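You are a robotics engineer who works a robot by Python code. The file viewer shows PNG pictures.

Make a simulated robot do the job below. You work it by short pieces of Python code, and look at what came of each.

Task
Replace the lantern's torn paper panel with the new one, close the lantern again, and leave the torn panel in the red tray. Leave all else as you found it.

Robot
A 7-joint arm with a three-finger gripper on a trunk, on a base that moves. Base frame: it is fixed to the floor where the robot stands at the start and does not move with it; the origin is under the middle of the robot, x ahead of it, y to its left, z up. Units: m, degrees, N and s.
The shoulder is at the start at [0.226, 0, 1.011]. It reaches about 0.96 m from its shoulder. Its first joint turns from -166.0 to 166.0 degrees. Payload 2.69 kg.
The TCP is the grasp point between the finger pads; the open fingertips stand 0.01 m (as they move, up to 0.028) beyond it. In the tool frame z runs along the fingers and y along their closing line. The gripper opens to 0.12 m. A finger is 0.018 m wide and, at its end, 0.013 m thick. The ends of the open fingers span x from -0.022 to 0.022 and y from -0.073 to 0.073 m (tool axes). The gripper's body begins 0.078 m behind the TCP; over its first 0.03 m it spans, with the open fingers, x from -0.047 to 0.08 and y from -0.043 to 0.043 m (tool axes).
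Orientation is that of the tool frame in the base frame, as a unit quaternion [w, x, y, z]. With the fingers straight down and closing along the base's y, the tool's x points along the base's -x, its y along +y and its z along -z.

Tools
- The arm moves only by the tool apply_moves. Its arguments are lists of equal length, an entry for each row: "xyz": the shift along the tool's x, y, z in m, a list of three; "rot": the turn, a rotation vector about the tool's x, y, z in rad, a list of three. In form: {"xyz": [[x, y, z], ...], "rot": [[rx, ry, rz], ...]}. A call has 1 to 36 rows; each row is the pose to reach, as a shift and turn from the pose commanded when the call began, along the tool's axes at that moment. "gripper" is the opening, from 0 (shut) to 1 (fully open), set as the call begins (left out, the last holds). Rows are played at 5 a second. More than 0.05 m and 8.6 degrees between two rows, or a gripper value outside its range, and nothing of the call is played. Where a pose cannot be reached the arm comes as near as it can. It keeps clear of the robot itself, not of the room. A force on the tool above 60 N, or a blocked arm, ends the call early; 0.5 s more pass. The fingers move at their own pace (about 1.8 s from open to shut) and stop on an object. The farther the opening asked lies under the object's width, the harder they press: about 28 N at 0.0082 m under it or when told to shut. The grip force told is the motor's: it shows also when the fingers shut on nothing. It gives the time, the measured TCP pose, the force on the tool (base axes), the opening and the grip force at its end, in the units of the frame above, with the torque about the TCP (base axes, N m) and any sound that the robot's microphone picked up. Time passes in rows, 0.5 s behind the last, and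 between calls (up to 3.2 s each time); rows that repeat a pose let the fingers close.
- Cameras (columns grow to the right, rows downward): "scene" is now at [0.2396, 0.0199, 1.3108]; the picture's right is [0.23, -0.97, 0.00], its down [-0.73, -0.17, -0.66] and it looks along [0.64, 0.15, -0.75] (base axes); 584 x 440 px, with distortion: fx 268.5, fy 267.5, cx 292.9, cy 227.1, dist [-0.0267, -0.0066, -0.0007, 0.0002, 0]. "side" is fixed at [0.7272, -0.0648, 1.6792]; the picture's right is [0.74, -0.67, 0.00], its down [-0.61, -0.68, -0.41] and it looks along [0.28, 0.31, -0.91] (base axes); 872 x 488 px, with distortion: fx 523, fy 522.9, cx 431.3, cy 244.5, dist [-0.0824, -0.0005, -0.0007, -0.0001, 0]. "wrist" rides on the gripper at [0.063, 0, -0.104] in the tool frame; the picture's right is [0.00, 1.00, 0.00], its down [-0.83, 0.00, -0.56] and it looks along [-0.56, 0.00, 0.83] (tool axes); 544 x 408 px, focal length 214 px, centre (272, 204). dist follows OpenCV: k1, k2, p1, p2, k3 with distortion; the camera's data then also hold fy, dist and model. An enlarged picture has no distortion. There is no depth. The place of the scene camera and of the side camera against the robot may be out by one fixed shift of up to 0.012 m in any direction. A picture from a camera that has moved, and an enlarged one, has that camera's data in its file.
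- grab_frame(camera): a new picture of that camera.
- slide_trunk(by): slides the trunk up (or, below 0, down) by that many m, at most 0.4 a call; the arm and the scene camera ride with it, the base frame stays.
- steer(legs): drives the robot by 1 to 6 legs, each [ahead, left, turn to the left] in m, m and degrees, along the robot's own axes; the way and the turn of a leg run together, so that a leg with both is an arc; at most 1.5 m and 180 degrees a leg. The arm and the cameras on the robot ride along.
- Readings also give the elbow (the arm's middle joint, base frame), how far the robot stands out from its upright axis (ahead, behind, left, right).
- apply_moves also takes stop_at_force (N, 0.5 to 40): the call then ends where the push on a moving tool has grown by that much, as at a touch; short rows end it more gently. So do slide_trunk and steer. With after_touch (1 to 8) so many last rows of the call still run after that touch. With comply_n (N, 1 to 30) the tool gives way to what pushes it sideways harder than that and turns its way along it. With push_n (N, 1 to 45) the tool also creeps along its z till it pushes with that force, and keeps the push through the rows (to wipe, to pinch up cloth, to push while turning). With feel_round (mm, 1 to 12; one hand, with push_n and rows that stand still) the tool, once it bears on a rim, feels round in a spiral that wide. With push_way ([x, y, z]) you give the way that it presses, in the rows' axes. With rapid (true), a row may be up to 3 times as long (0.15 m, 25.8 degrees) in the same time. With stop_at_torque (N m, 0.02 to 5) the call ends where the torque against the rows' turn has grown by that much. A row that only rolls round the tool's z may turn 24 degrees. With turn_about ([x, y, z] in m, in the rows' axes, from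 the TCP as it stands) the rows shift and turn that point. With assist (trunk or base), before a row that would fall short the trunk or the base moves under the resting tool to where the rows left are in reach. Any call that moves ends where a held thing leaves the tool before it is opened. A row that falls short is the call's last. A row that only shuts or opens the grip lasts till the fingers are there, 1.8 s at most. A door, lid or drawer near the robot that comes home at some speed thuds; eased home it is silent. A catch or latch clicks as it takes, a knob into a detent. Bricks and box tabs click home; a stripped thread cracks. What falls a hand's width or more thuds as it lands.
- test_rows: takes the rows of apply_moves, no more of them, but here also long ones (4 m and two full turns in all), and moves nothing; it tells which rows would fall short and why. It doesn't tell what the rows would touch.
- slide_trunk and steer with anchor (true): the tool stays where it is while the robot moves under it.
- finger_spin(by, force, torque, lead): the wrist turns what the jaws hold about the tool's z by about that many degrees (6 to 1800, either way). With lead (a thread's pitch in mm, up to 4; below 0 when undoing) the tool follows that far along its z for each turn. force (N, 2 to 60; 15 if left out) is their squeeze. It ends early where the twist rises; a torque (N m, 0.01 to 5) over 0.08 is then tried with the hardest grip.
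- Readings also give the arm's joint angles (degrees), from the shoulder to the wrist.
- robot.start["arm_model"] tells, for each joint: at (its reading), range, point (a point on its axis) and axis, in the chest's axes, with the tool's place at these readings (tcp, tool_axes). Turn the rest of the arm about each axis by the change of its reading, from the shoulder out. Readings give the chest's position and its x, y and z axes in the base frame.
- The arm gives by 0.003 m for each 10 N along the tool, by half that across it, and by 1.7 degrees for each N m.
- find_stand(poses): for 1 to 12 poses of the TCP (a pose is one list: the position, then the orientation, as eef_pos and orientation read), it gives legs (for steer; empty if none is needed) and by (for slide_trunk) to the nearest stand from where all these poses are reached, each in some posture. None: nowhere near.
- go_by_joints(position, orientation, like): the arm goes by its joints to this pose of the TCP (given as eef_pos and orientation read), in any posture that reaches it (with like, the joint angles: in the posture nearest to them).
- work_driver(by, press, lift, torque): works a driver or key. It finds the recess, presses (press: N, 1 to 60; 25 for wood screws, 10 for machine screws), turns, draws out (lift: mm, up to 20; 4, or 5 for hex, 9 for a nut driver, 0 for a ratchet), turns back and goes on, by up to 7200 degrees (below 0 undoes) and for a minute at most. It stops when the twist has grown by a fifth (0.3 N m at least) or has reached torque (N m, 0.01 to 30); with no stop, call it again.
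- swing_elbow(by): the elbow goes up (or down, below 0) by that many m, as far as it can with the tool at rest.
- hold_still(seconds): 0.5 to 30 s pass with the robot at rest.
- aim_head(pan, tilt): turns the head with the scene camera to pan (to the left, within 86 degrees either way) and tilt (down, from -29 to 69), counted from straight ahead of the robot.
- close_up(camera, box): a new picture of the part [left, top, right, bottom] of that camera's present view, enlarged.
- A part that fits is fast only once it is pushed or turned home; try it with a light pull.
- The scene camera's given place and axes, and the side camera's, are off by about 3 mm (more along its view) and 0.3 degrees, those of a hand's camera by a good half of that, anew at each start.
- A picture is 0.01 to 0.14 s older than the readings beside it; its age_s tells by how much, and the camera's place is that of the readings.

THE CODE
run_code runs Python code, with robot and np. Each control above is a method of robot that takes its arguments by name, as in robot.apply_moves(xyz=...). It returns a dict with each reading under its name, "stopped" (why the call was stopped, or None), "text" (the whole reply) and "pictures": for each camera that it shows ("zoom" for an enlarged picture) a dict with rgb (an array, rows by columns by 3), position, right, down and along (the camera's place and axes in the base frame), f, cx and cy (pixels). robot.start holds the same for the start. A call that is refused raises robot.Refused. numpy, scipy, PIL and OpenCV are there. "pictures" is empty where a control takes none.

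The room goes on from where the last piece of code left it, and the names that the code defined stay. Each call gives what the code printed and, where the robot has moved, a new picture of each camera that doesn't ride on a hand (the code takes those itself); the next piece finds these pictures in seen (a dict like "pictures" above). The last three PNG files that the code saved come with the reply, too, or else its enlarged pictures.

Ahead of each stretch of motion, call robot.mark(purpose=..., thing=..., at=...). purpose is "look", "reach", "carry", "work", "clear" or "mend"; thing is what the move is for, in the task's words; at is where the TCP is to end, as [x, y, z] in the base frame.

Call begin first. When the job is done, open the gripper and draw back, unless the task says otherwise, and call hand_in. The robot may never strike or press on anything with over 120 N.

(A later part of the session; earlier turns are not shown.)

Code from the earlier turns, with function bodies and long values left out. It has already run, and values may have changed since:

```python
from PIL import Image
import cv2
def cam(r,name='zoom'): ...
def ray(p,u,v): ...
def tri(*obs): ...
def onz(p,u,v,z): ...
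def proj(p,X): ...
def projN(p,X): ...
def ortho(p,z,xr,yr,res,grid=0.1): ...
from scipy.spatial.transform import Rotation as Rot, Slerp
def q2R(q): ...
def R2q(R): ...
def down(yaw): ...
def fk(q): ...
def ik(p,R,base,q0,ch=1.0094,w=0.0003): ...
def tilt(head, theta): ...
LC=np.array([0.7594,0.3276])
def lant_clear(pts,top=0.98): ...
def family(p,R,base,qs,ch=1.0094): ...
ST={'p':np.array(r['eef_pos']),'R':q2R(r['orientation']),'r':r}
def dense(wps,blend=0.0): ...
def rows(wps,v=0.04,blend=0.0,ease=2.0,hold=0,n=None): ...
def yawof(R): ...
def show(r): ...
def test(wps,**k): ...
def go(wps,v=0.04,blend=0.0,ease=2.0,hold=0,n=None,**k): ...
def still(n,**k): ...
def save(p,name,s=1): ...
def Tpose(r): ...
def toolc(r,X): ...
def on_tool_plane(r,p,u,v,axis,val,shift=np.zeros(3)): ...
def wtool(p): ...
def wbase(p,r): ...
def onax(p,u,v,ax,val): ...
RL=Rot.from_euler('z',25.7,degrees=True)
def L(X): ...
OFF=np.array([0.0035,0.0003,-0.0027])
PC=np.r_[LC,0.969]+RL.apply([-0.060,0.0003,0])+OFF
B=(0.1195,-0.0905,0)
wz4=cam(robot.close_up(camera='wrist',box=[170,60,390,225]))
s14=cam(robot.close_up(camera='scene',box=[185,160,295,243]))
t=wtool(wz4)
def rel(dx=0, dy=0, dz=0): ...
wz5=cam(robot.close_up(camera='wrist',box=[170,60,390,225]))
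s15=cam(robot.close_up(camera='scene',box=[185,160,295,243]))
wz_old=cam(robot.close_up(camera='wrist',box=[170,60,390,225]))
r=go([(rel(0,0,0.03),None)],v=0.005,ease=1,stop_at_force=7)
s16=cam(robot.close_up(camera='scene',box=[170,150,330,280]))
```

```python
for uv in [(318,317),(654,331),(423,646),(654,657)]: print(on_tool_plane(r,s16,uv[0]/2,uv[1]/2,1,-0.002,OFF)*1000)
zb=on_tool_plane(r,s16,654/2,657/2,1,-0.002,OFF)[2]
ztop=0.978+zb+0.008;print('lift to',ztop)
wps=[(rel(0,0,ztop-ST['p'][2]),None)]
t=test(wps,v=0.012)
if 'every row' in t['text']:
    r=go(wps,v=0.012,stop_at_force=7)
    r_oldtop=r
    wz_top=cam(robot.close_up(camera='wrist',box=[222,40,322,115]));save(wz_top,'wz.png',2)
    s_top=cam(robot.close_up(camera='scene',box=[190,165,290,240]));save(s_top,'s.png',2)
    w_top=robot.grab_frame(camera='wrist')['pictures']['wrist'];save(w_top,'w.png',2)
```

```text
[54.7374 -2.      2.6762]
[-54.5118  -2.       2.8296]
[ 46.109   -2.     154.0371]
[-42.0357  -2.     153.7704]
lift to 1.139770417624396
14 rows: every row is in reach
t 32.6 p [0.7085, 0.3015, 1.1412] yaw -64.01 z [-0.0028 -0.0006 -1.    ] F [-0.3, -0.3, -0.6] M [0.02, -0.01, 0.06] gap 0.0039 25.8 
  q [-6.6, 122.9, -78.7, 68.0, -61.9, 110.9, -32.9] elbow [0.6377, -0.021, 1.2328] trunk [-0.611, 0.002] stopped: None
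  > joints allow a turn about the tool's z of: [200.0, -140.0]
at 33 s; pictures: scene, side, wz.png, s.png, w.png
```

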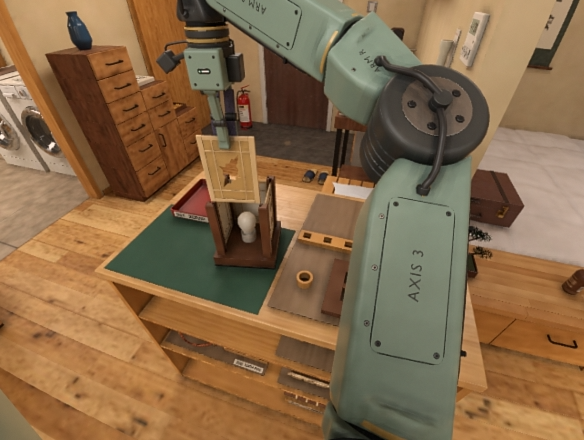

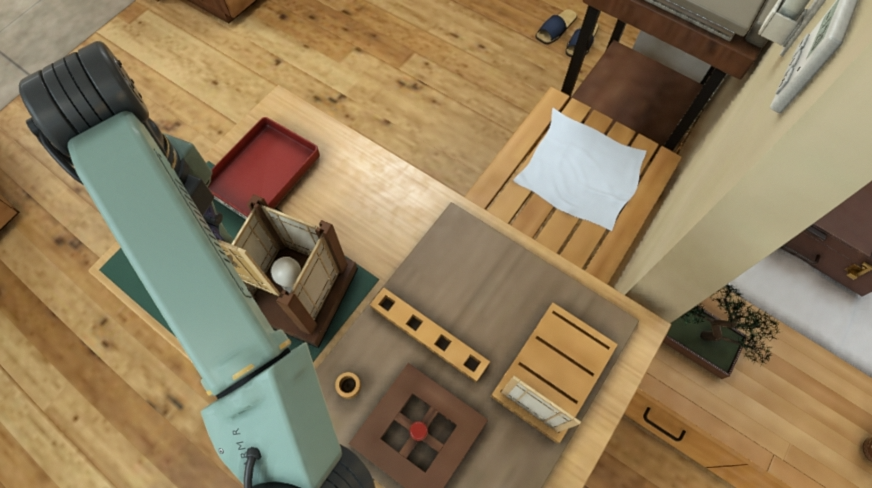

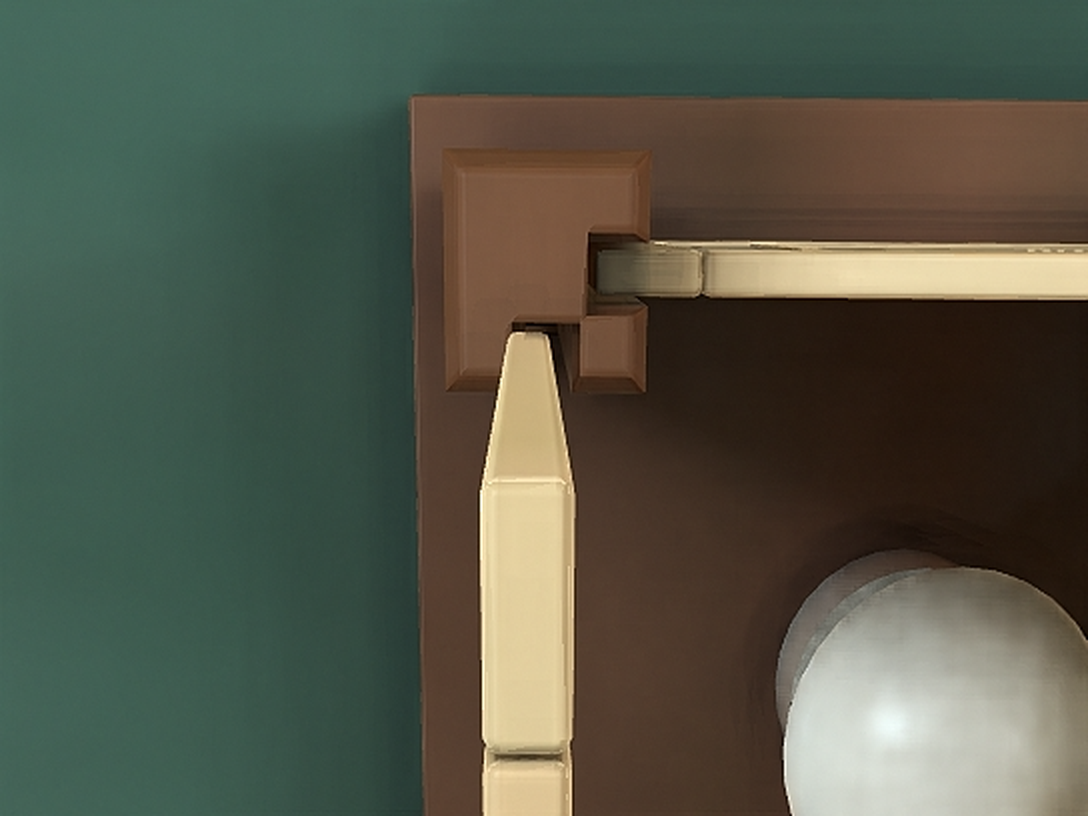

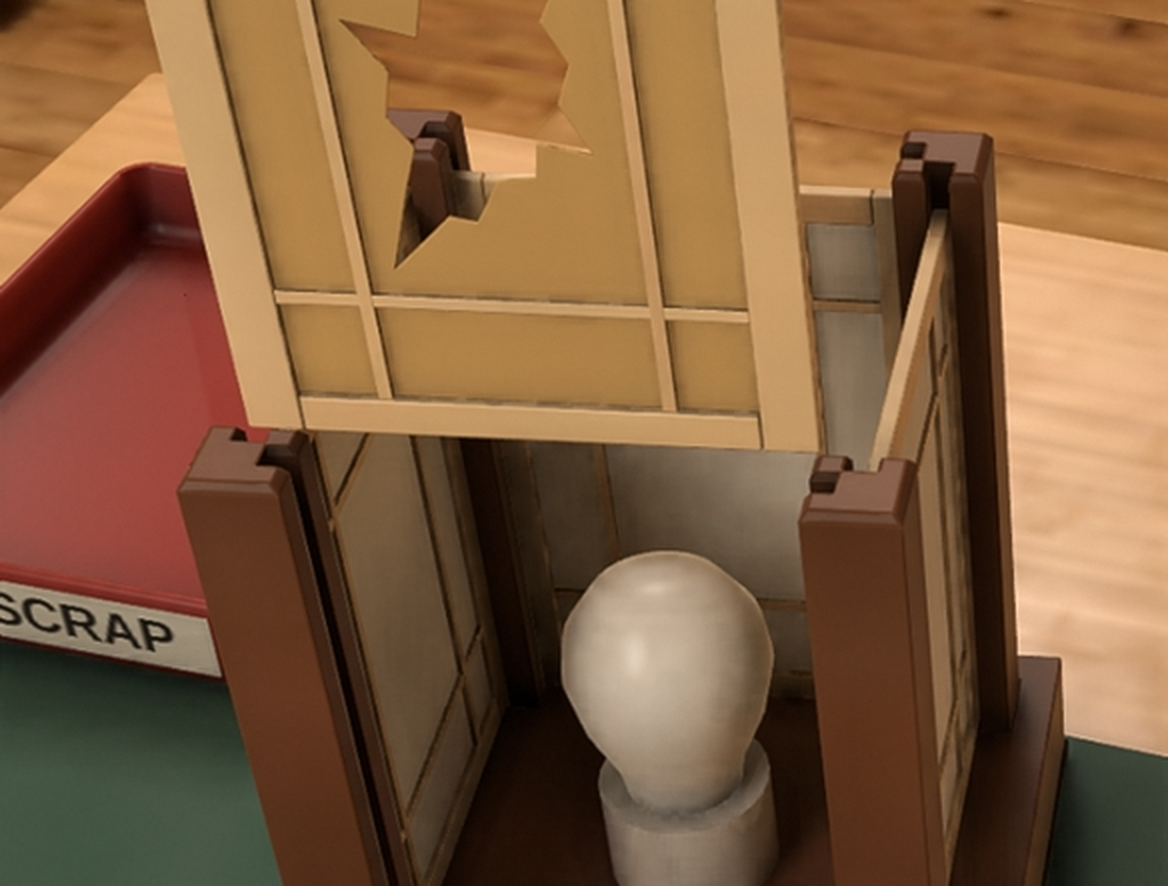

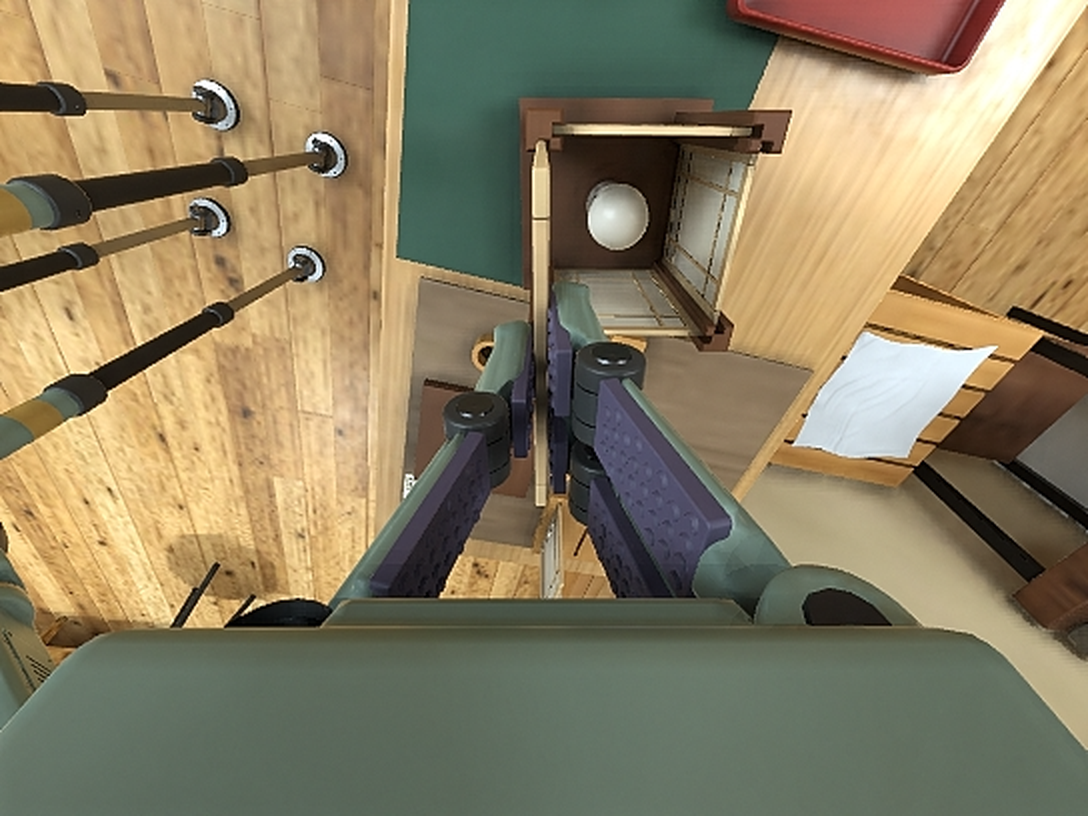

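```python
RT=Rot.from_euler('z',15.4,degrees=True);TC=np.array([0.853,0.582,0])
def orthoT(p,z,res=0.0003):
    hs=np.arange(0.12,-0.12,-res);vs=np.arange(0.1,-0.1,-res)
    X=np.stack(np.broadcast_arrays(hs[:,None],vs[None,:],z),-1);X=RT.apply(X.reshape(-1,3)).reshape(X.shape)+TC
    u,v=projN(p,X);im=cv2.remap(np.ascontiguousarray(p['rgb']),u.astype('f4'),v.astype('f4'),cv2.INTER_CUBIC)
    for h in np.arange(-0.1,0.11,0.02):
        rr=int(round((0.12-h)/res));cv2.line(im,(0,rr),(666,rr),(0,255,255),1);cv2.putText(im,'%.2f'%h,(2,rr-2),0,0.4,(255,255,255))
    for v in np.arange(-0.08,0.09,0.02):
        c=int(round((0.1-v)/res));cv2.line(im,(c,0),(c,800),(0,255,255),1);cv2.putText(im,'%.2f'%v,(c+2,12),0,0.4,(255,255,255))
    return im
dT=cam(robot.close_up(camera='side',box=[185,105,335,225]))
Image.fromarray(np.hstack([orthoT(dT,0.817),orthoT(dT,0.788)])).save('tray.png')
FLOOR=0.7865
def trayP(h,z,v=0.0): return TC+OFF*[1,1,0]+RT.apply([h,v,0])+[0,0,FLOOR+z]
def tcp_for(h,z,th,ax,lat,v=0.0):
    a=np.radians(th);return trayP(h-ax*np.cos(a)+lat*np.sin(a),z+ax*np.sin(a)+lat*np.cos(a),v)
CH=r['chest position'];print(CH,r['robot x, y, heading'])
for nm,p,R in [('above',tcp_for(0.083,0.09,32,0.154,0),tilt(15.4,32)),('down',tcp_for(0.083,0.003,32,0.154,0),tilt(15.4,32)),('rel',tcp_for(-0.072,0.039,42,0.026,0.03),tilt(15.4,42))]:
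    print(nm,p)
    for q,pts in family(p,R,B,[-20,100,-100,90,-140,90,20],CH[2]): print('   ',np.round(q),np.round(pts[3],2),np.round(pts[5],2),round(lant_clear(pts),3))
```

```text
[0.2449, -0.0906, 1.0317] [0.1177, -0.0889, -0.2]
above [0.8106 0.5697 0.9581]
    [ -46.  115. -135.   56. -104.   63.    4.] [0.56 0.17 1.16] [0.62 0.52 1.08] 0.15
    [ -42.  111. -123.   56. -114.   69.    2.] [0.58 0.16 1.14] [0.62 0.52 1.08] 0.141
    [ -39.  106. -111.   56. -124.   74.   -1.] [0.59 0.16 1.12] [0.62 0.52 1.08] 0.13
    [ -38.  100.  -99.   56. -135.   79.   -5.] [0.6  0.16 1.09] [0.62 0.52 1.08] 0.117
    [ -38.   93.  -87.   56. -146.   83.  -10.] [0.61 0.16 1.05] [0.62 0.52 1.08] 0.104
    [ -39.   87.  -75.   56. -157.   86.  -15.] [0.61 0.16 1.02] [0.62 0.52 1.08] 0.091
down [0.8106 0.5697 0.8711]
    [ -46.  108. -135.   57. -112.   62.   12.] [0.57 0.18 1.12] [0.62 0.52 1.  ] 0.093
    [ -42.  103. -123.   57. -122.   67.    9.] [0.59 0.17 1.09] [0.62 0.52 1.  ] 0.082
    [ -39.   98. -111.   57. -132.   72.    5.] [0.6  0.16 1.07] [0.62 0.52 1.  ] 0.07
    [ -38.   91.  -99.   57. -143.   77.   -0.] [0.61 0.16 1.03] [0.62 0.52 1.  ] 0.059
    [ -37.   85.  -87.   57. -153.   80.   -6.] [0.61 0.16 1.  ] [0.62 0.52 1.  ] 0.053
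rel [0.7878 0.5634 0.8652]
    [ -46.  110. -135.   57.  -98.   61.    4.] [0.57 0.18 1.13] [0.62 0.52 1.02] 0.109
    [ -42.  106. -123.   57. -109.   67.    3.] [0.59 0.17 1.11] [0.62 0.52 1.02] 0.098
    [ -39.  100. -111.   57. -119.   73.   -0.] [0.6  0.16 1.08] [0.62 0.52 1.02] 0.086
    [ -38.   94.  -99.   57. -130.   78.   -4.] [0.61 0.16 1.05] [0.62 0.52 1.02] 0.073
    [ -37.   87.  -87.   57. -141.   82.   -8.] [0.61 0.16 1.02] [0.62 0.52 1.02] 0.063
    [ -38.   81.  -75.   57. -152.   86.  -14.] [0.6  0.16 0.99] [0.62 0.52 1.02] 0.058
    [ -41.   75.  -63.   57. -164.   88.  -20.] [0.59 0.16 0.96] [0.62 0.52 1.02] 0.058
at 33 s; pictures: tray.png
```

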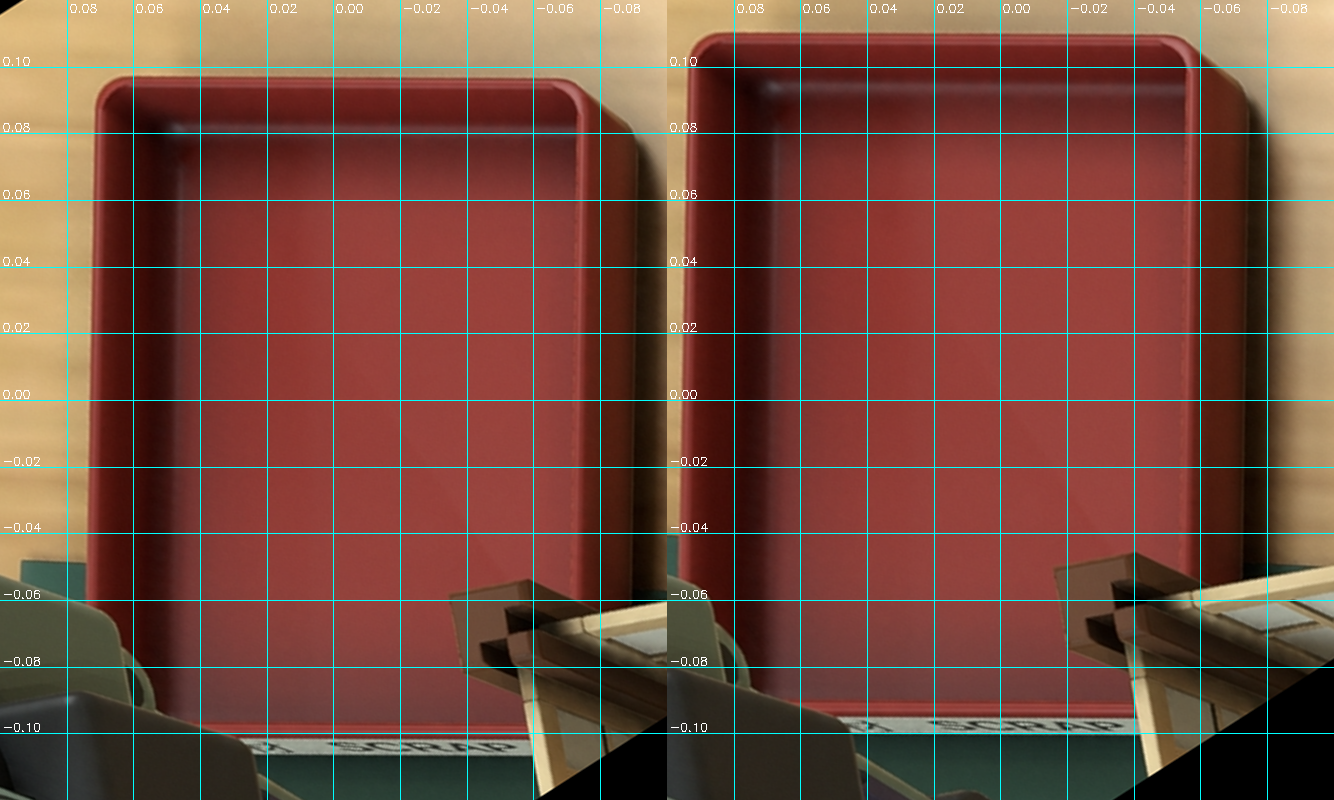

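```python
RT=Rot.from_euler('z',14.8,degrees=True)
TH=44;Rt=tilt(14.8,TH)
def boxd(X,top=0.979):
    Lx=RL.inv().apply(X-np.r_[LC+OFF[:2],0]);return np.linalg.norm(np.c_[np.maximum(abs(Lx[:,0])-.07,0),np.maximum(abs(Lx[:,1])-.07,0),np.maximum(Lx[:,2]-top,0)],axis=1)
PAN=np.array([[x,0,z] for x in np.linspace(-.055,.055,5) for z in (0.004,0.08,0.154)])
def pan_clear(wps,**k):
    x,ro=rows(wps,**k);out=[]
    for a,b in zip(x,ro):
        out.append(boxd(ST['p']+ST['R'].apply(a)+(ST['R']*Rot.from_rotvec(b)).apply(PAN)).min())
    return np.round(out,3)
above=tcp_for(0.080,0.05,TH,0.154,0)
wps=[([0.715,0.36,1.142],tilt(23,78)),([0.77,0.50,1.10],tilt(17,54)),([above[0],above[1],1.02],Rt),(above,Rt)]
print(above,pan_clear(wps,blend=0.03,v=0.035))
t=test(wps,blend=0.03,v=0.035)
for q,pts in family(above,Rt,B,[-20,100,-100,90,-140,90,20],CH[2]): print('   ',np.round(q),np.round(pts[3],2),np.round(pts[5],2),round(lant_clear(pts),3))
```

```text
[0.8267 0.5744 0.9435] [0.007 0.009 0.01  0.006 0.008 0.043 0.07  0.083 0.102 0.106 0.112 0.112
 0.112 0.112]
14 rows: every row is in reach
    [ -49.  110. -135.   39.  -87.   64.  -15.] [0.55 0.19 1.13] [0.66 0.53 1.11] 0.148
    [ -47.  107. -123.   39.  -98.   67.  -15.] [0.56 0.18 1.12] [0.66 0.53 1.11] 0.141
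    [ -45.  104. -111.   39. -109.   71.  -16.] [0.57 0.18 1.1 ] [0.66 0.53 1.11] 0.133
    [ -44.  100.  -99.   39. -120.   75.  -18.] [0.58 0.18 1.09] [0.66 0.53 1.11] 0.124
    [ -43.   95.  -87.   39. -132.   79.  -20.] [0.58 0.18 1.07] [0.66 0.53 1.11] 0.115
    [ -44.   91.  -75.   39. -143.   81.  -23.] [0.58 0.18 1.05] [0.66 0.53 1.11] 0.107
    [ -46.   87.  -63.   39. -155.   84.  -27.] [0.57 0.19 1.03] [0.66 0.53 1.11] 0.1
at 33 s; pictures: scene, side
```

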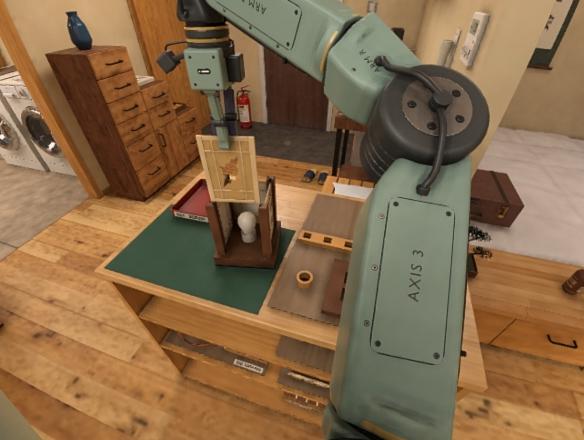

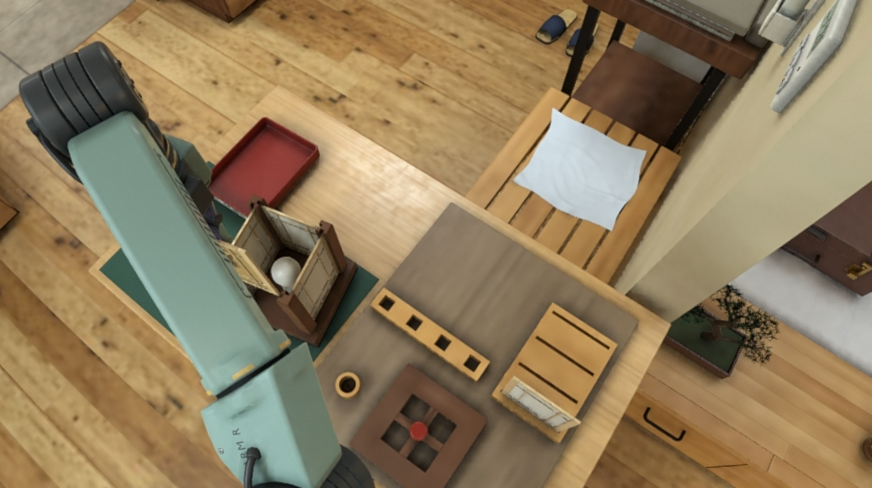

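```python
wps=[([0.708,0.345,1.158],tilt(23,78)),([0.765,0.50,1.125],tilt(17,54)),([above[0],above[1],1.02],Rt),(above,Rt)]
pc=pan_clear(wps,blend=0.025,v=0.035);print(pc)
t=test(wps,blend=0.025,v=0.035)
if 'every row' in t['text'] and pc[1:].min()>0.012:
    robot.mark(purpose='carry',thing='torn paper panel',at=[float(a) for a in tcp_for(0.080,0.002,TH,0.154,0)])
    r=go(wps,blend=0.025,v=0.035)
    w4=robot.grab_frame(camera='wrist')['pictures']['wrist'];save(w4,'w.png',2)
    d11=cam(robot.close_up(camera='side',box=[130,100,380,330]));save(d11,'d.png',1.5)
```

```text
[0.009 0.017 0.025 0.025 0.022 0.035 0.065 0.092 0.097 0.111 0.11  0.113
 0.112 0.112 0.112]
15 rows: every row is in reach
t 36.0 p [0.8245, 0.5765, 0.9464] yaw -74.85 z [ 0.6944  0.1898 -0.6941] F [0.1, 0.0, -0.6] M [-0.03, 0.0, 0.0] gap 0.0039 25.5 
  q [-43.8, 100.9, -102.7, 39.4, -116.9, 73.8, -16.8] elbow [0.5783, 0.1796, 1.0985] trunk [-0.611, 0.002] stopped: None
  > joints allow a turn about the tool's z of: [190.0, -150.0]
at 36 s; pictures: scene, side, w.png, d.png
```

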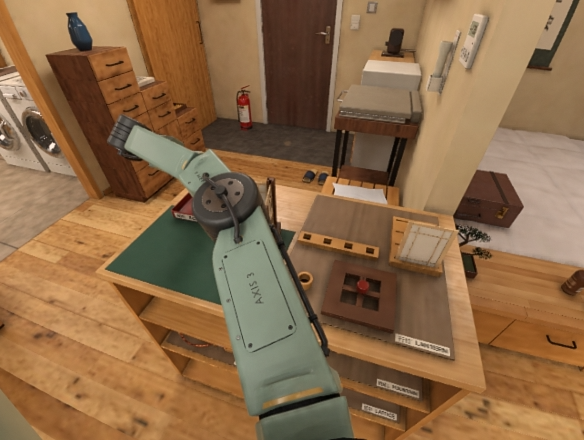

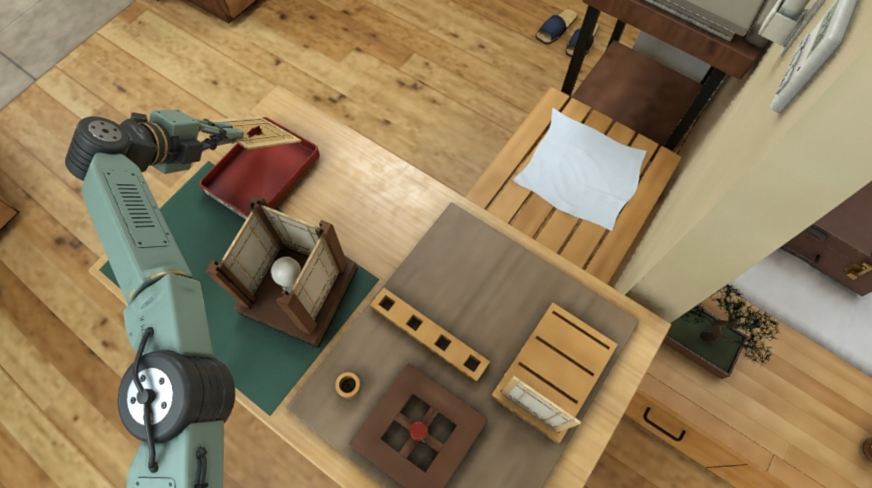

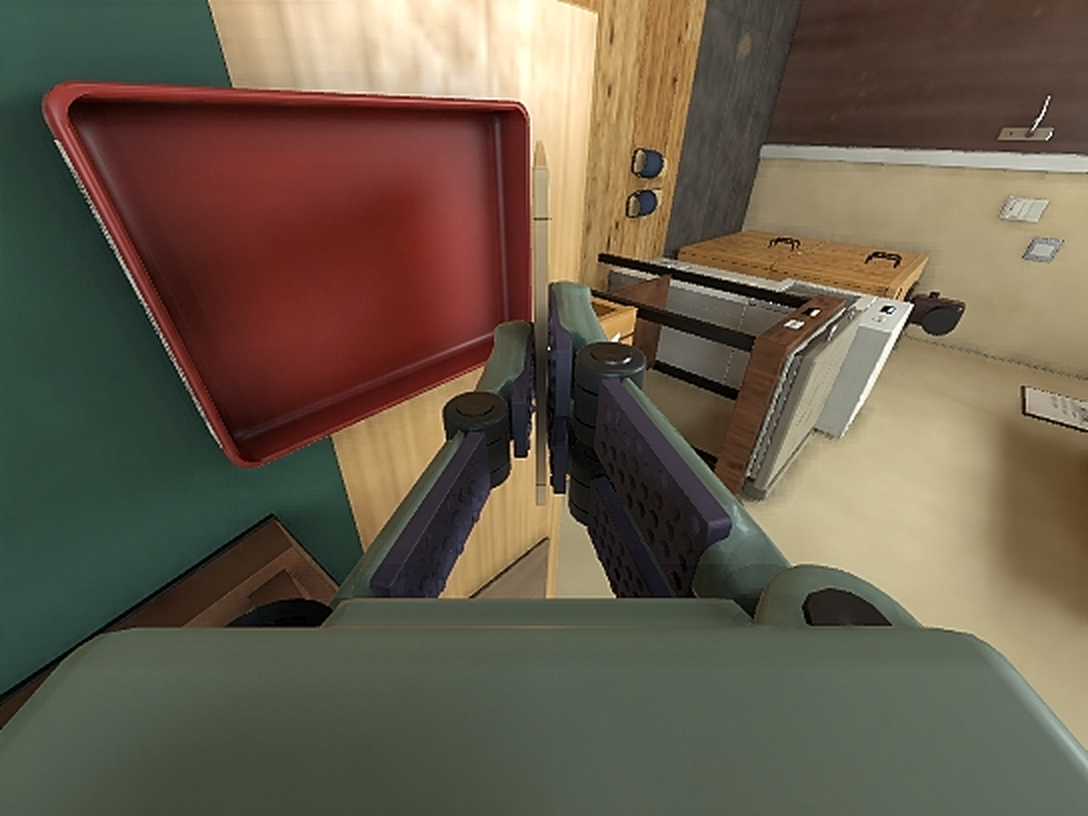

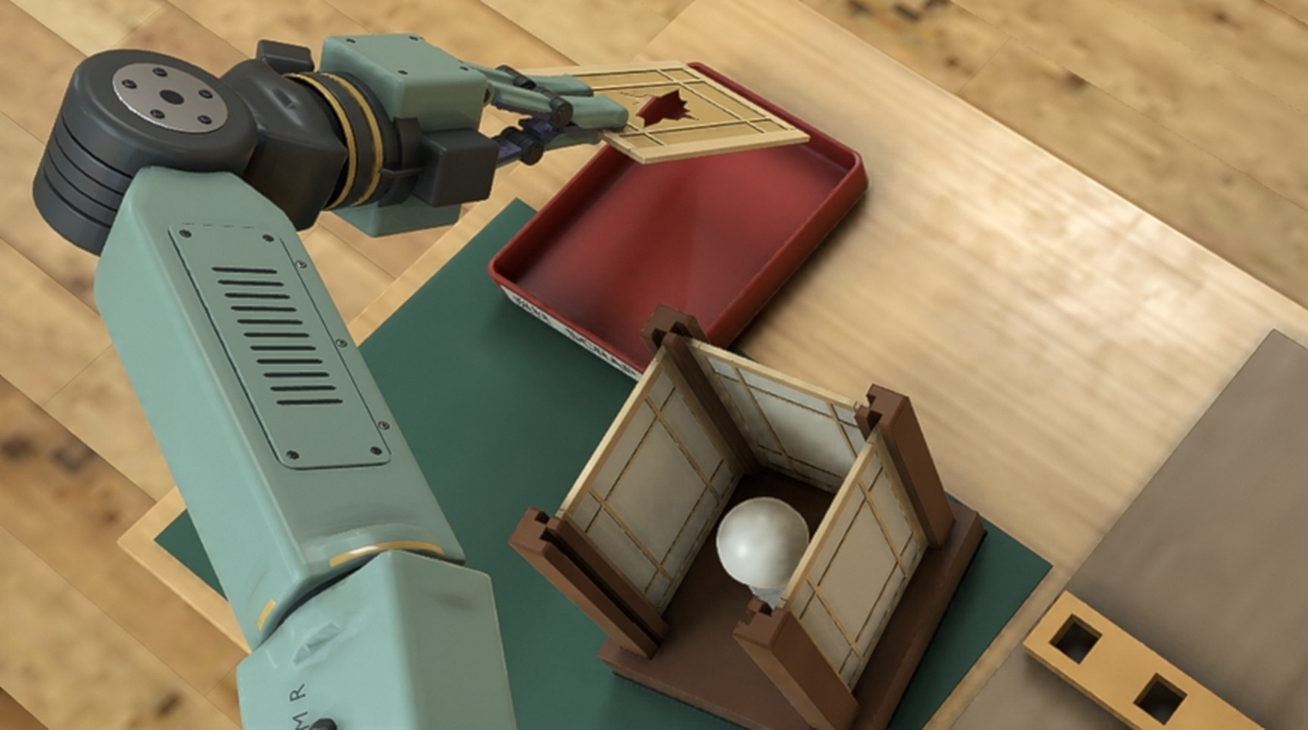

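```python
wb=wbase(w4,r)
for n,uv in [('FL',(50,92)),('BL',(526,104)),('FR',(245,465))]:
    X=onz(wb,uv[0]/2,uv[1]/2,0.8143);print(n,RT.inv().apply(X-trayP(0,0)))
p,R=Tpose(r);print('panel foot',RT.inv().apply(p+R.apply([[.055,0,.154],[-.055,0,.154]])-trayP(0,0)))
dn=tcp_for(0.081,-0.004,TH,0.154,0)+RT.apply([0,-0.001,0])
r=go([(dn,Rt)],v=0.005,ease=1,stop_at_force=2)
p,R=Tpose(r);print('panel foot',RT.inv().apply(p+R.apply([[.055,0,.154],[-.055,0,.154]])-trayP(0,0)))
w5=robot.grab_frame(camera='wrist')['pictures']['wrist'];save(w5,'w.png',2)
d12=cam(robot.close_up(camera='side',box=[130,100,380,330]));save(d12,'d.png',1.5)
```

```text
FL [-0.0962  0.0721  0.0278]
BL [0.0909 0.0743 0.0278]
FR [-0.0945 -0.0676  0.0278]
panel foot [[ 0.078   0.0585  0.0531]
 [ 0.0788 -0.0515  0.0529]]
(aim reset to the reading)
t 39.2 p [0.826, 0.5749, 0.8932] yaw -74.93 z [ 0.6935  0.1877 -0.6955] F [1.0, 1.5, -0.2] M [-0.01, 0.02, 0.0] gap 0.0039 24.7 
  q [-42.8, 97.3, -104.6, 41.9, -119.0, 71.3, -12.7] elbow [0.587, 0.1764, 1.076] trunk [-0.613, 0.0] stopped: stopped in row 12: the force on the tool changed by as much as was asked; the commanded pose now lies on the row's line, as far along as the tool got
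  > joints allow a turn about the tool's z of: [190.0, -160.0]
  > stopped in row 12: the force on the tool changed by as much as was asked; the commanded pose now lies on the row's line, as far along as the tool got
panel foot [[ 0.079   0.0563 -0.0004]
 [ 0.0796 -0.0537 -0.0005]]
at 39 s; pictures: scene, side, w.png, d.png
```

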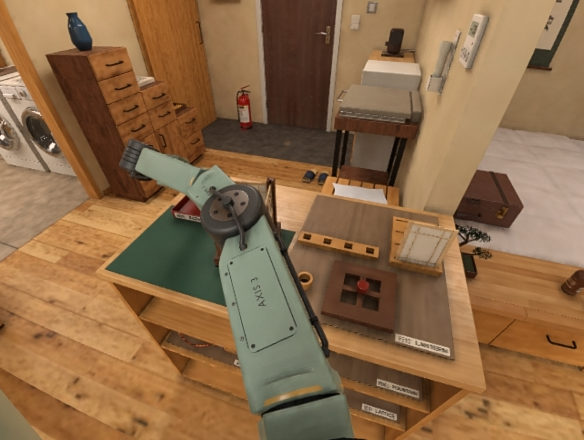

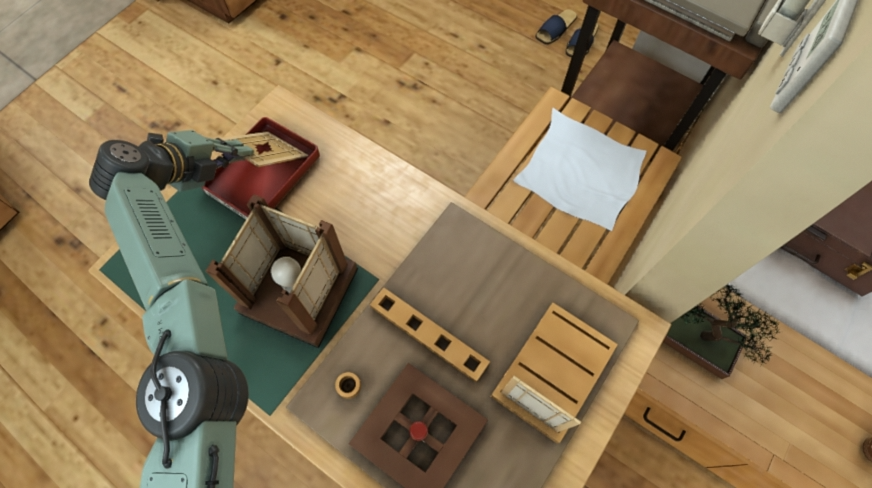

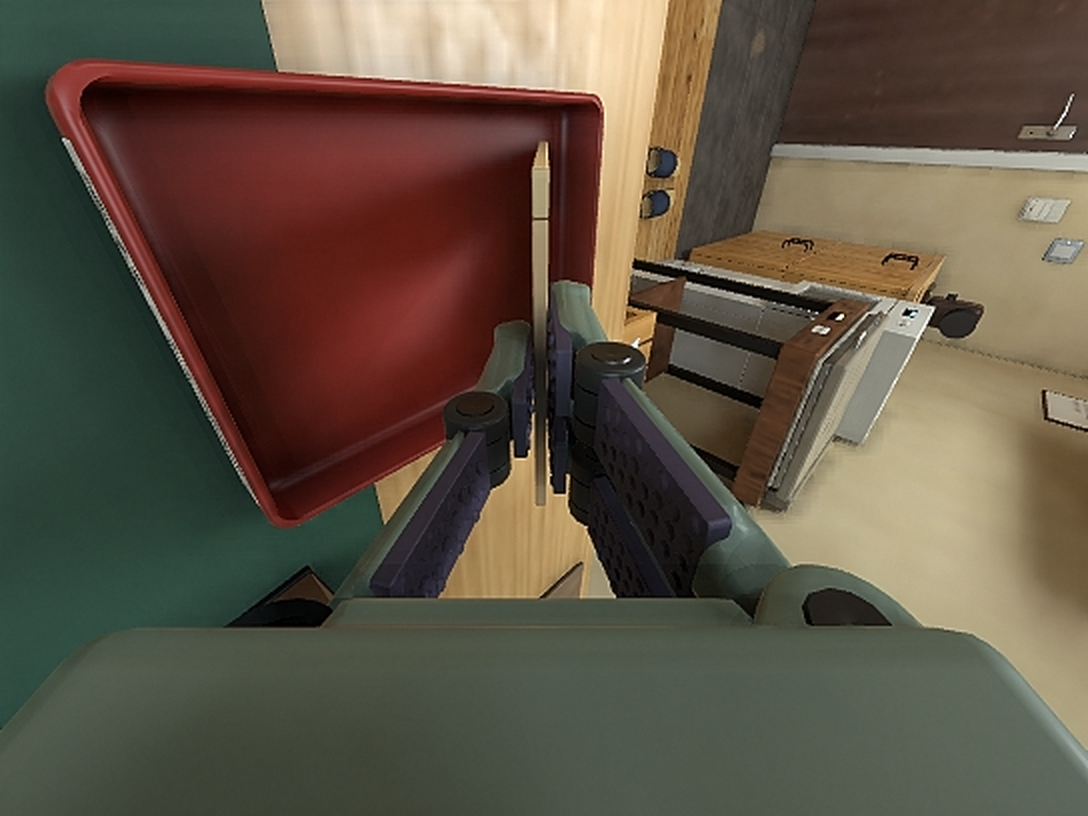

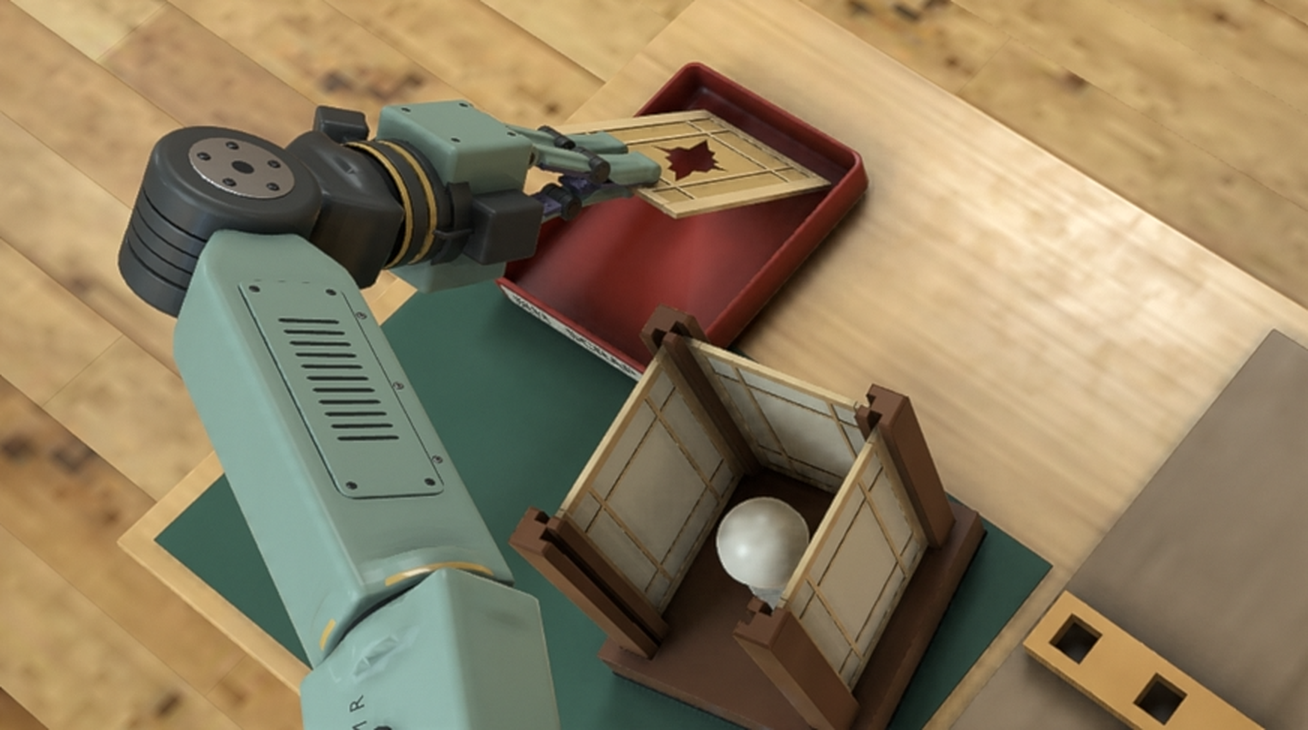

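```python
def edge(a): a=np.radians(a);return 0.0793-0.15*np.cos(a),0.15*np.sin(a)
for th in (44,50,54):
    p=tcp_for(*edge(13),th,0.014,0.025,0.001);print(th,p)
    for q,pts in family(p,tilt(14.8,th),B,[-20,100,-100,90,-140,90,20],1.0337)[1:5]: print('   ',np.round(q),np.round(pts[3],2),np.round(pts[5],2),round(lant_clear(pts),3))
print(ST['p'],tcp_for(*edge(35.2),44,0.0058,0.025,0.001))
```

```text
44 [0.7987 0.5681 0.848 ]
    [ -44.  102. -123.   51. -107.   66.   -1.] [0.58 0.18 1.09] [0.63 0.52 1.01] 0.085
    [ -41.   98. -111.   51. -118.   71.   -3.] [0.59 0.17 1.07] [0.63 0.52 1.01] 0.074
    [ -40.   92.  -99.   51. -129.   75.   -6.] [0.6  0.17 1.04] [0.63 0.52 1.01] 0.063
    [ -39.   87.  -87.   51. -140.   80.  -10.] [0.6  0.16 1.01] [0.63 0.52 1.01] 0.055
50 [0.8014 0.5688 0.847 ]
    [ -45.  102. -123.   44.  -98.   65.   -9.] [0.57 0.18 1.09] [0.66 0.53 1.03] 0.087
    [ -43.   98. -111.   44. -109.   70.  -11.] [0.58 0.18 1.07] [0.66 0.53 1.03] 0.078
    [ -42.   93.  -99.   44. -120.   74.  -13.] [0.59 0.17 1.05] [0.66 0.53 1.03] 0.069
    [ -41.   88.  -87.   44. -132.   78.  -16.] [0.59 0.17 1.02] [0.66 0.53 1.03] 0.06
54 [0.8032 0.5693 0.8463]
    [ -47.  101. -123.   38.  -92.   66.  -16.] [0.57 0.19 1.08] [0.67 0.53 1.04] 0.089
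    [ -45.   97. -111.   38. -103.   70.  -16.] [0.58 0.19 1.07] [0.67 0.53 1.04] 0.081
    [ -44.   93.  -99.   38. -115.   74.  -18.] [0.58 0.18 1.05] [0.67 0.53 1.04] 0.073
    [ -44.   89.  -87.   38. -126.   78.  -20.] [0.58 0.18 1.03] [0.67 0.53 1.04] 0.065
[0.826  0.5749 0.8932] [0.8272 0.5756 0.895 ]
at 39 s; pictures: none, as the robot has not moved
```

```python
def fore(pts):
    d=pts[5]-pts[4];d/=np.linalg.norm(d);S=pts[5]-d*np.linspace(0,0.34,35)[:,None];c=boxd(S);i=c.argmin();return round(c[i],3),i*0.01,np.round(S[i],3)
Rb=Rot.from_euler('z',0.1,degrees=True)
pts=Rb.apply(fk(np.array(r['joint angles']))[2])+r['chest position'];print('now',fore(pts))
p=tcp_for(*edge(13),52,0.014,0.025,0.001)
for q,pts in family(p,tilt(14.8,52),B,[-20,100,-100,90,-140,90,20],1.0337): print('   ',np.round(q),np.round(pts[3],3),fore(pts))
```

```text
now (np.float64(0.096), np.float64(0.16), array([0.641, 0.373, 1.069]))
    [ -49.  105. -135.   41.  -84.   61.  -13.] [0.56  0.192 1.101] (np.float64(0.104), np.float64(0.15), array([0.631, 0.391, 1.071]))
    [ -46.  101. -123.   41.  -95.   66.  -13.] [0.572 0.186 1.086] (np.float64(0.093), np.float64(0.15), array([0.637, 0.387, 1.062]))
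    [ -44.   98. -111.   41. -106.   70.  -13.] [0.58  0.182 1.068] (np.float64(0.081), np.float64(0.16), array([0.64 , 0.375, 1.054]))
    [ -43.   93.  -99.   41. -118.   74.  -15.] [0.585 0.179 1.048] (np.float64(0.069), np.float64(0.17), array([0.642, 0.363, 1.042]))
    [ -42.   89.  -87.   41. -129.   78.  -18.] [0.586 0.178 1.028] (np.float64(0.057), np.float64(0.17), array([0.643, 0.363, 1.029]))
    [ -43.   84.  -75.   41. -140.   81.  -21.] [0.583 0.18  1.007] (np.float64(0.047), np.float64(0.17), array([0.641, 0.364, 1.016]))
    [ -45.   80.  -63.   41. -152.   84.  -25.] [0.576 0.183 0.988] (np.float64(0.042), np.float64(0.17), array([0.637, 0.366, 1.004]))
    [ -47.   77.  -51.   41. -163.   85.  -29.] [0.566 0.189 0.972] (np.float64(0.043), np.float64(0.17), array([0.63 , 0.37 , 0.993]))
at 39 s; pictures: none, as the robot has not moved
```

```python
robot.mark(purpose='carry',thing='torn paper panel',at=[float(a) for a in tcp_for(*edge(13),52,0.014,0.025,0.001)])
wps=[(tcp_for(*edge(28),46,0.008,0.025,0.001),tilt(14.8,46)),(tcp_for(*edge(20),49,0.011,0.025,0.001),tilt(14.8,49)),(tcp_for(*edge(13.5),52,0.014,0.025,0.001),tilt(14.8,52))]
x,ro=rows(wps,v=0.009,blend=0.005,ease=1.5)
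x=np.r_[np.zeros((2,3)),x];ro=np.r_[np.zeros((2,3)),ro]
print(len(x),robot.test_rows(xyz=x.tolist(),rot=ro.tolist())['text'])
r=robot.apply_moves(xyz=x.tolist(),rot=ro.tolist(),gripper=0.42);show(r)
ST.update(p=wps[-1][0],R=wps[-1][1],r=r)
w6=robot.grab_frame(camera='wrist')['pictures']['wrist'];save(w6,'w.png',2)
d13=cam(robot.close_up(camera='side',box=[130,100,380,330]));save(d13,'d.png',1.5)
```

```text
10 every row is in reach
t 42.5 p [0.8008, 0.5689, 0.8483] yaw -75.08 z [ 0.6002  0.1578 -0.7842] F [-0.4, -0.4, -0.2] M [-0.01, -0.01, 0.01] gap 0.0504 0.0 
  q [-42.6, 94.4, -102.7, 42.4, -114.9, 73.0, -13.4] elbow [0.588, 0.1777, 1.0569] trunk [-0.613, 0.0] stopped: None
  > joints allow a turn about the tool's z of: [190.0, -160.0]
at 43 s; pictures: scene, side, w.png, d.png
```

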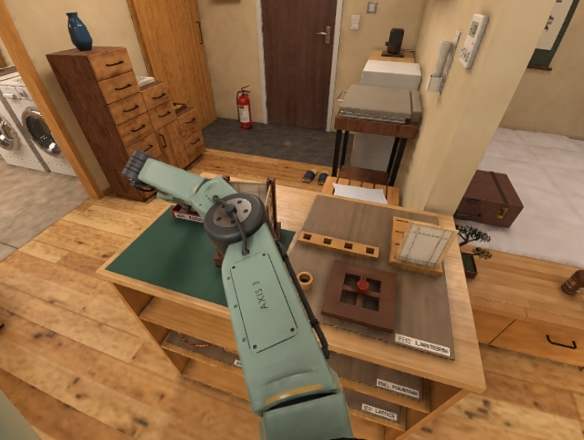

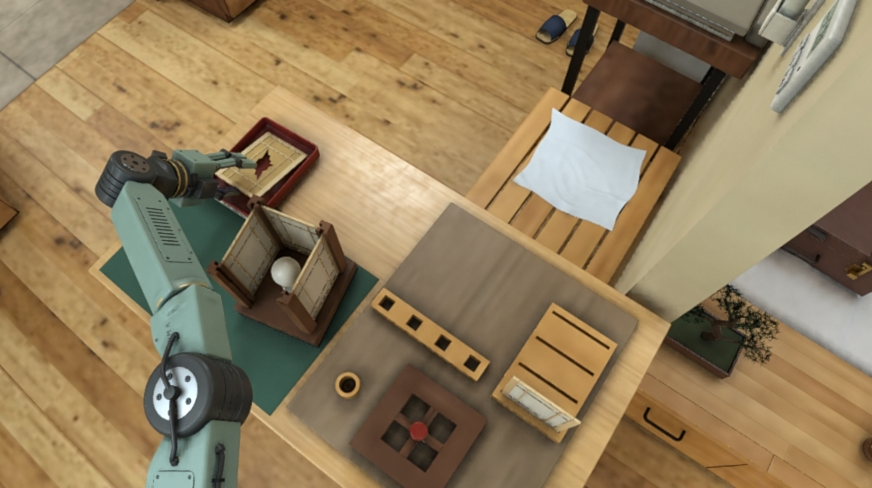

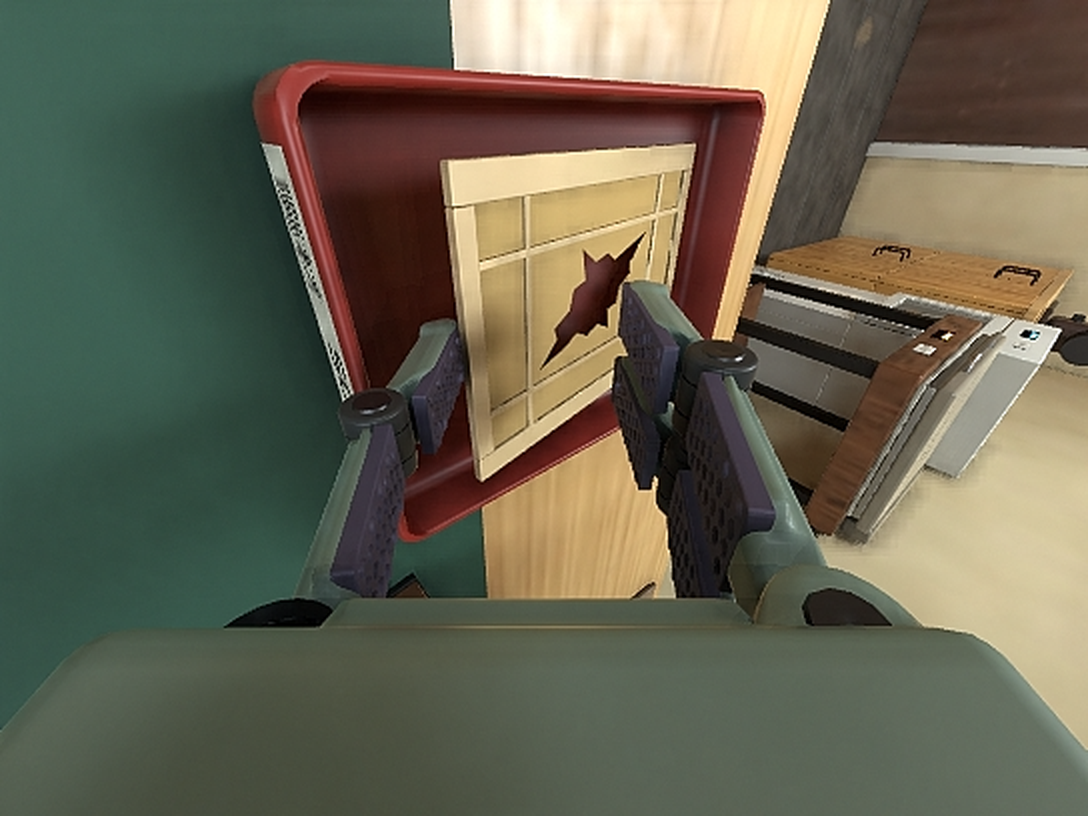

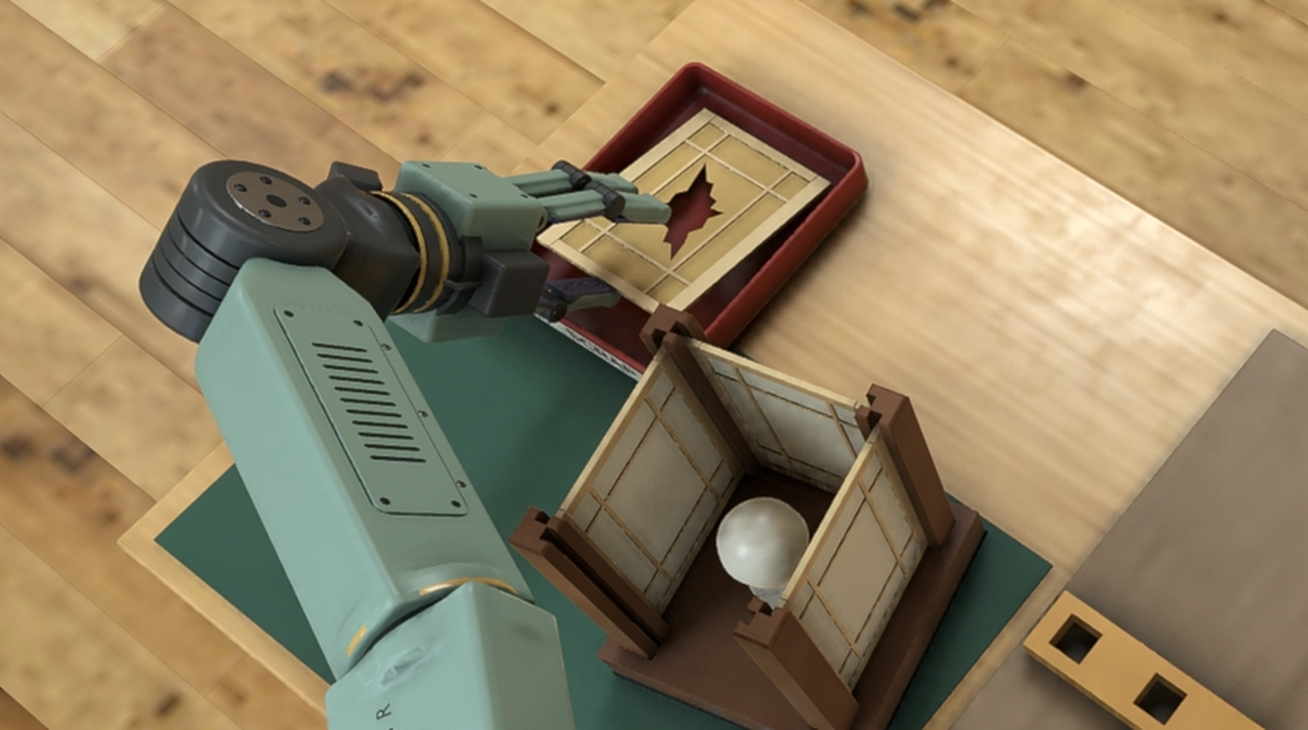

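```python
sN=cam(robot.close_up(camera='scene',box=[380,205,470,273]));save(sN,'s.png',2)
dN=cam(robot.close_up(camera='side',box=[485,368,600,440]));save(dN,'d.png',1.5)
```

```text
at 43 s; pictures: s.png, d.png
```

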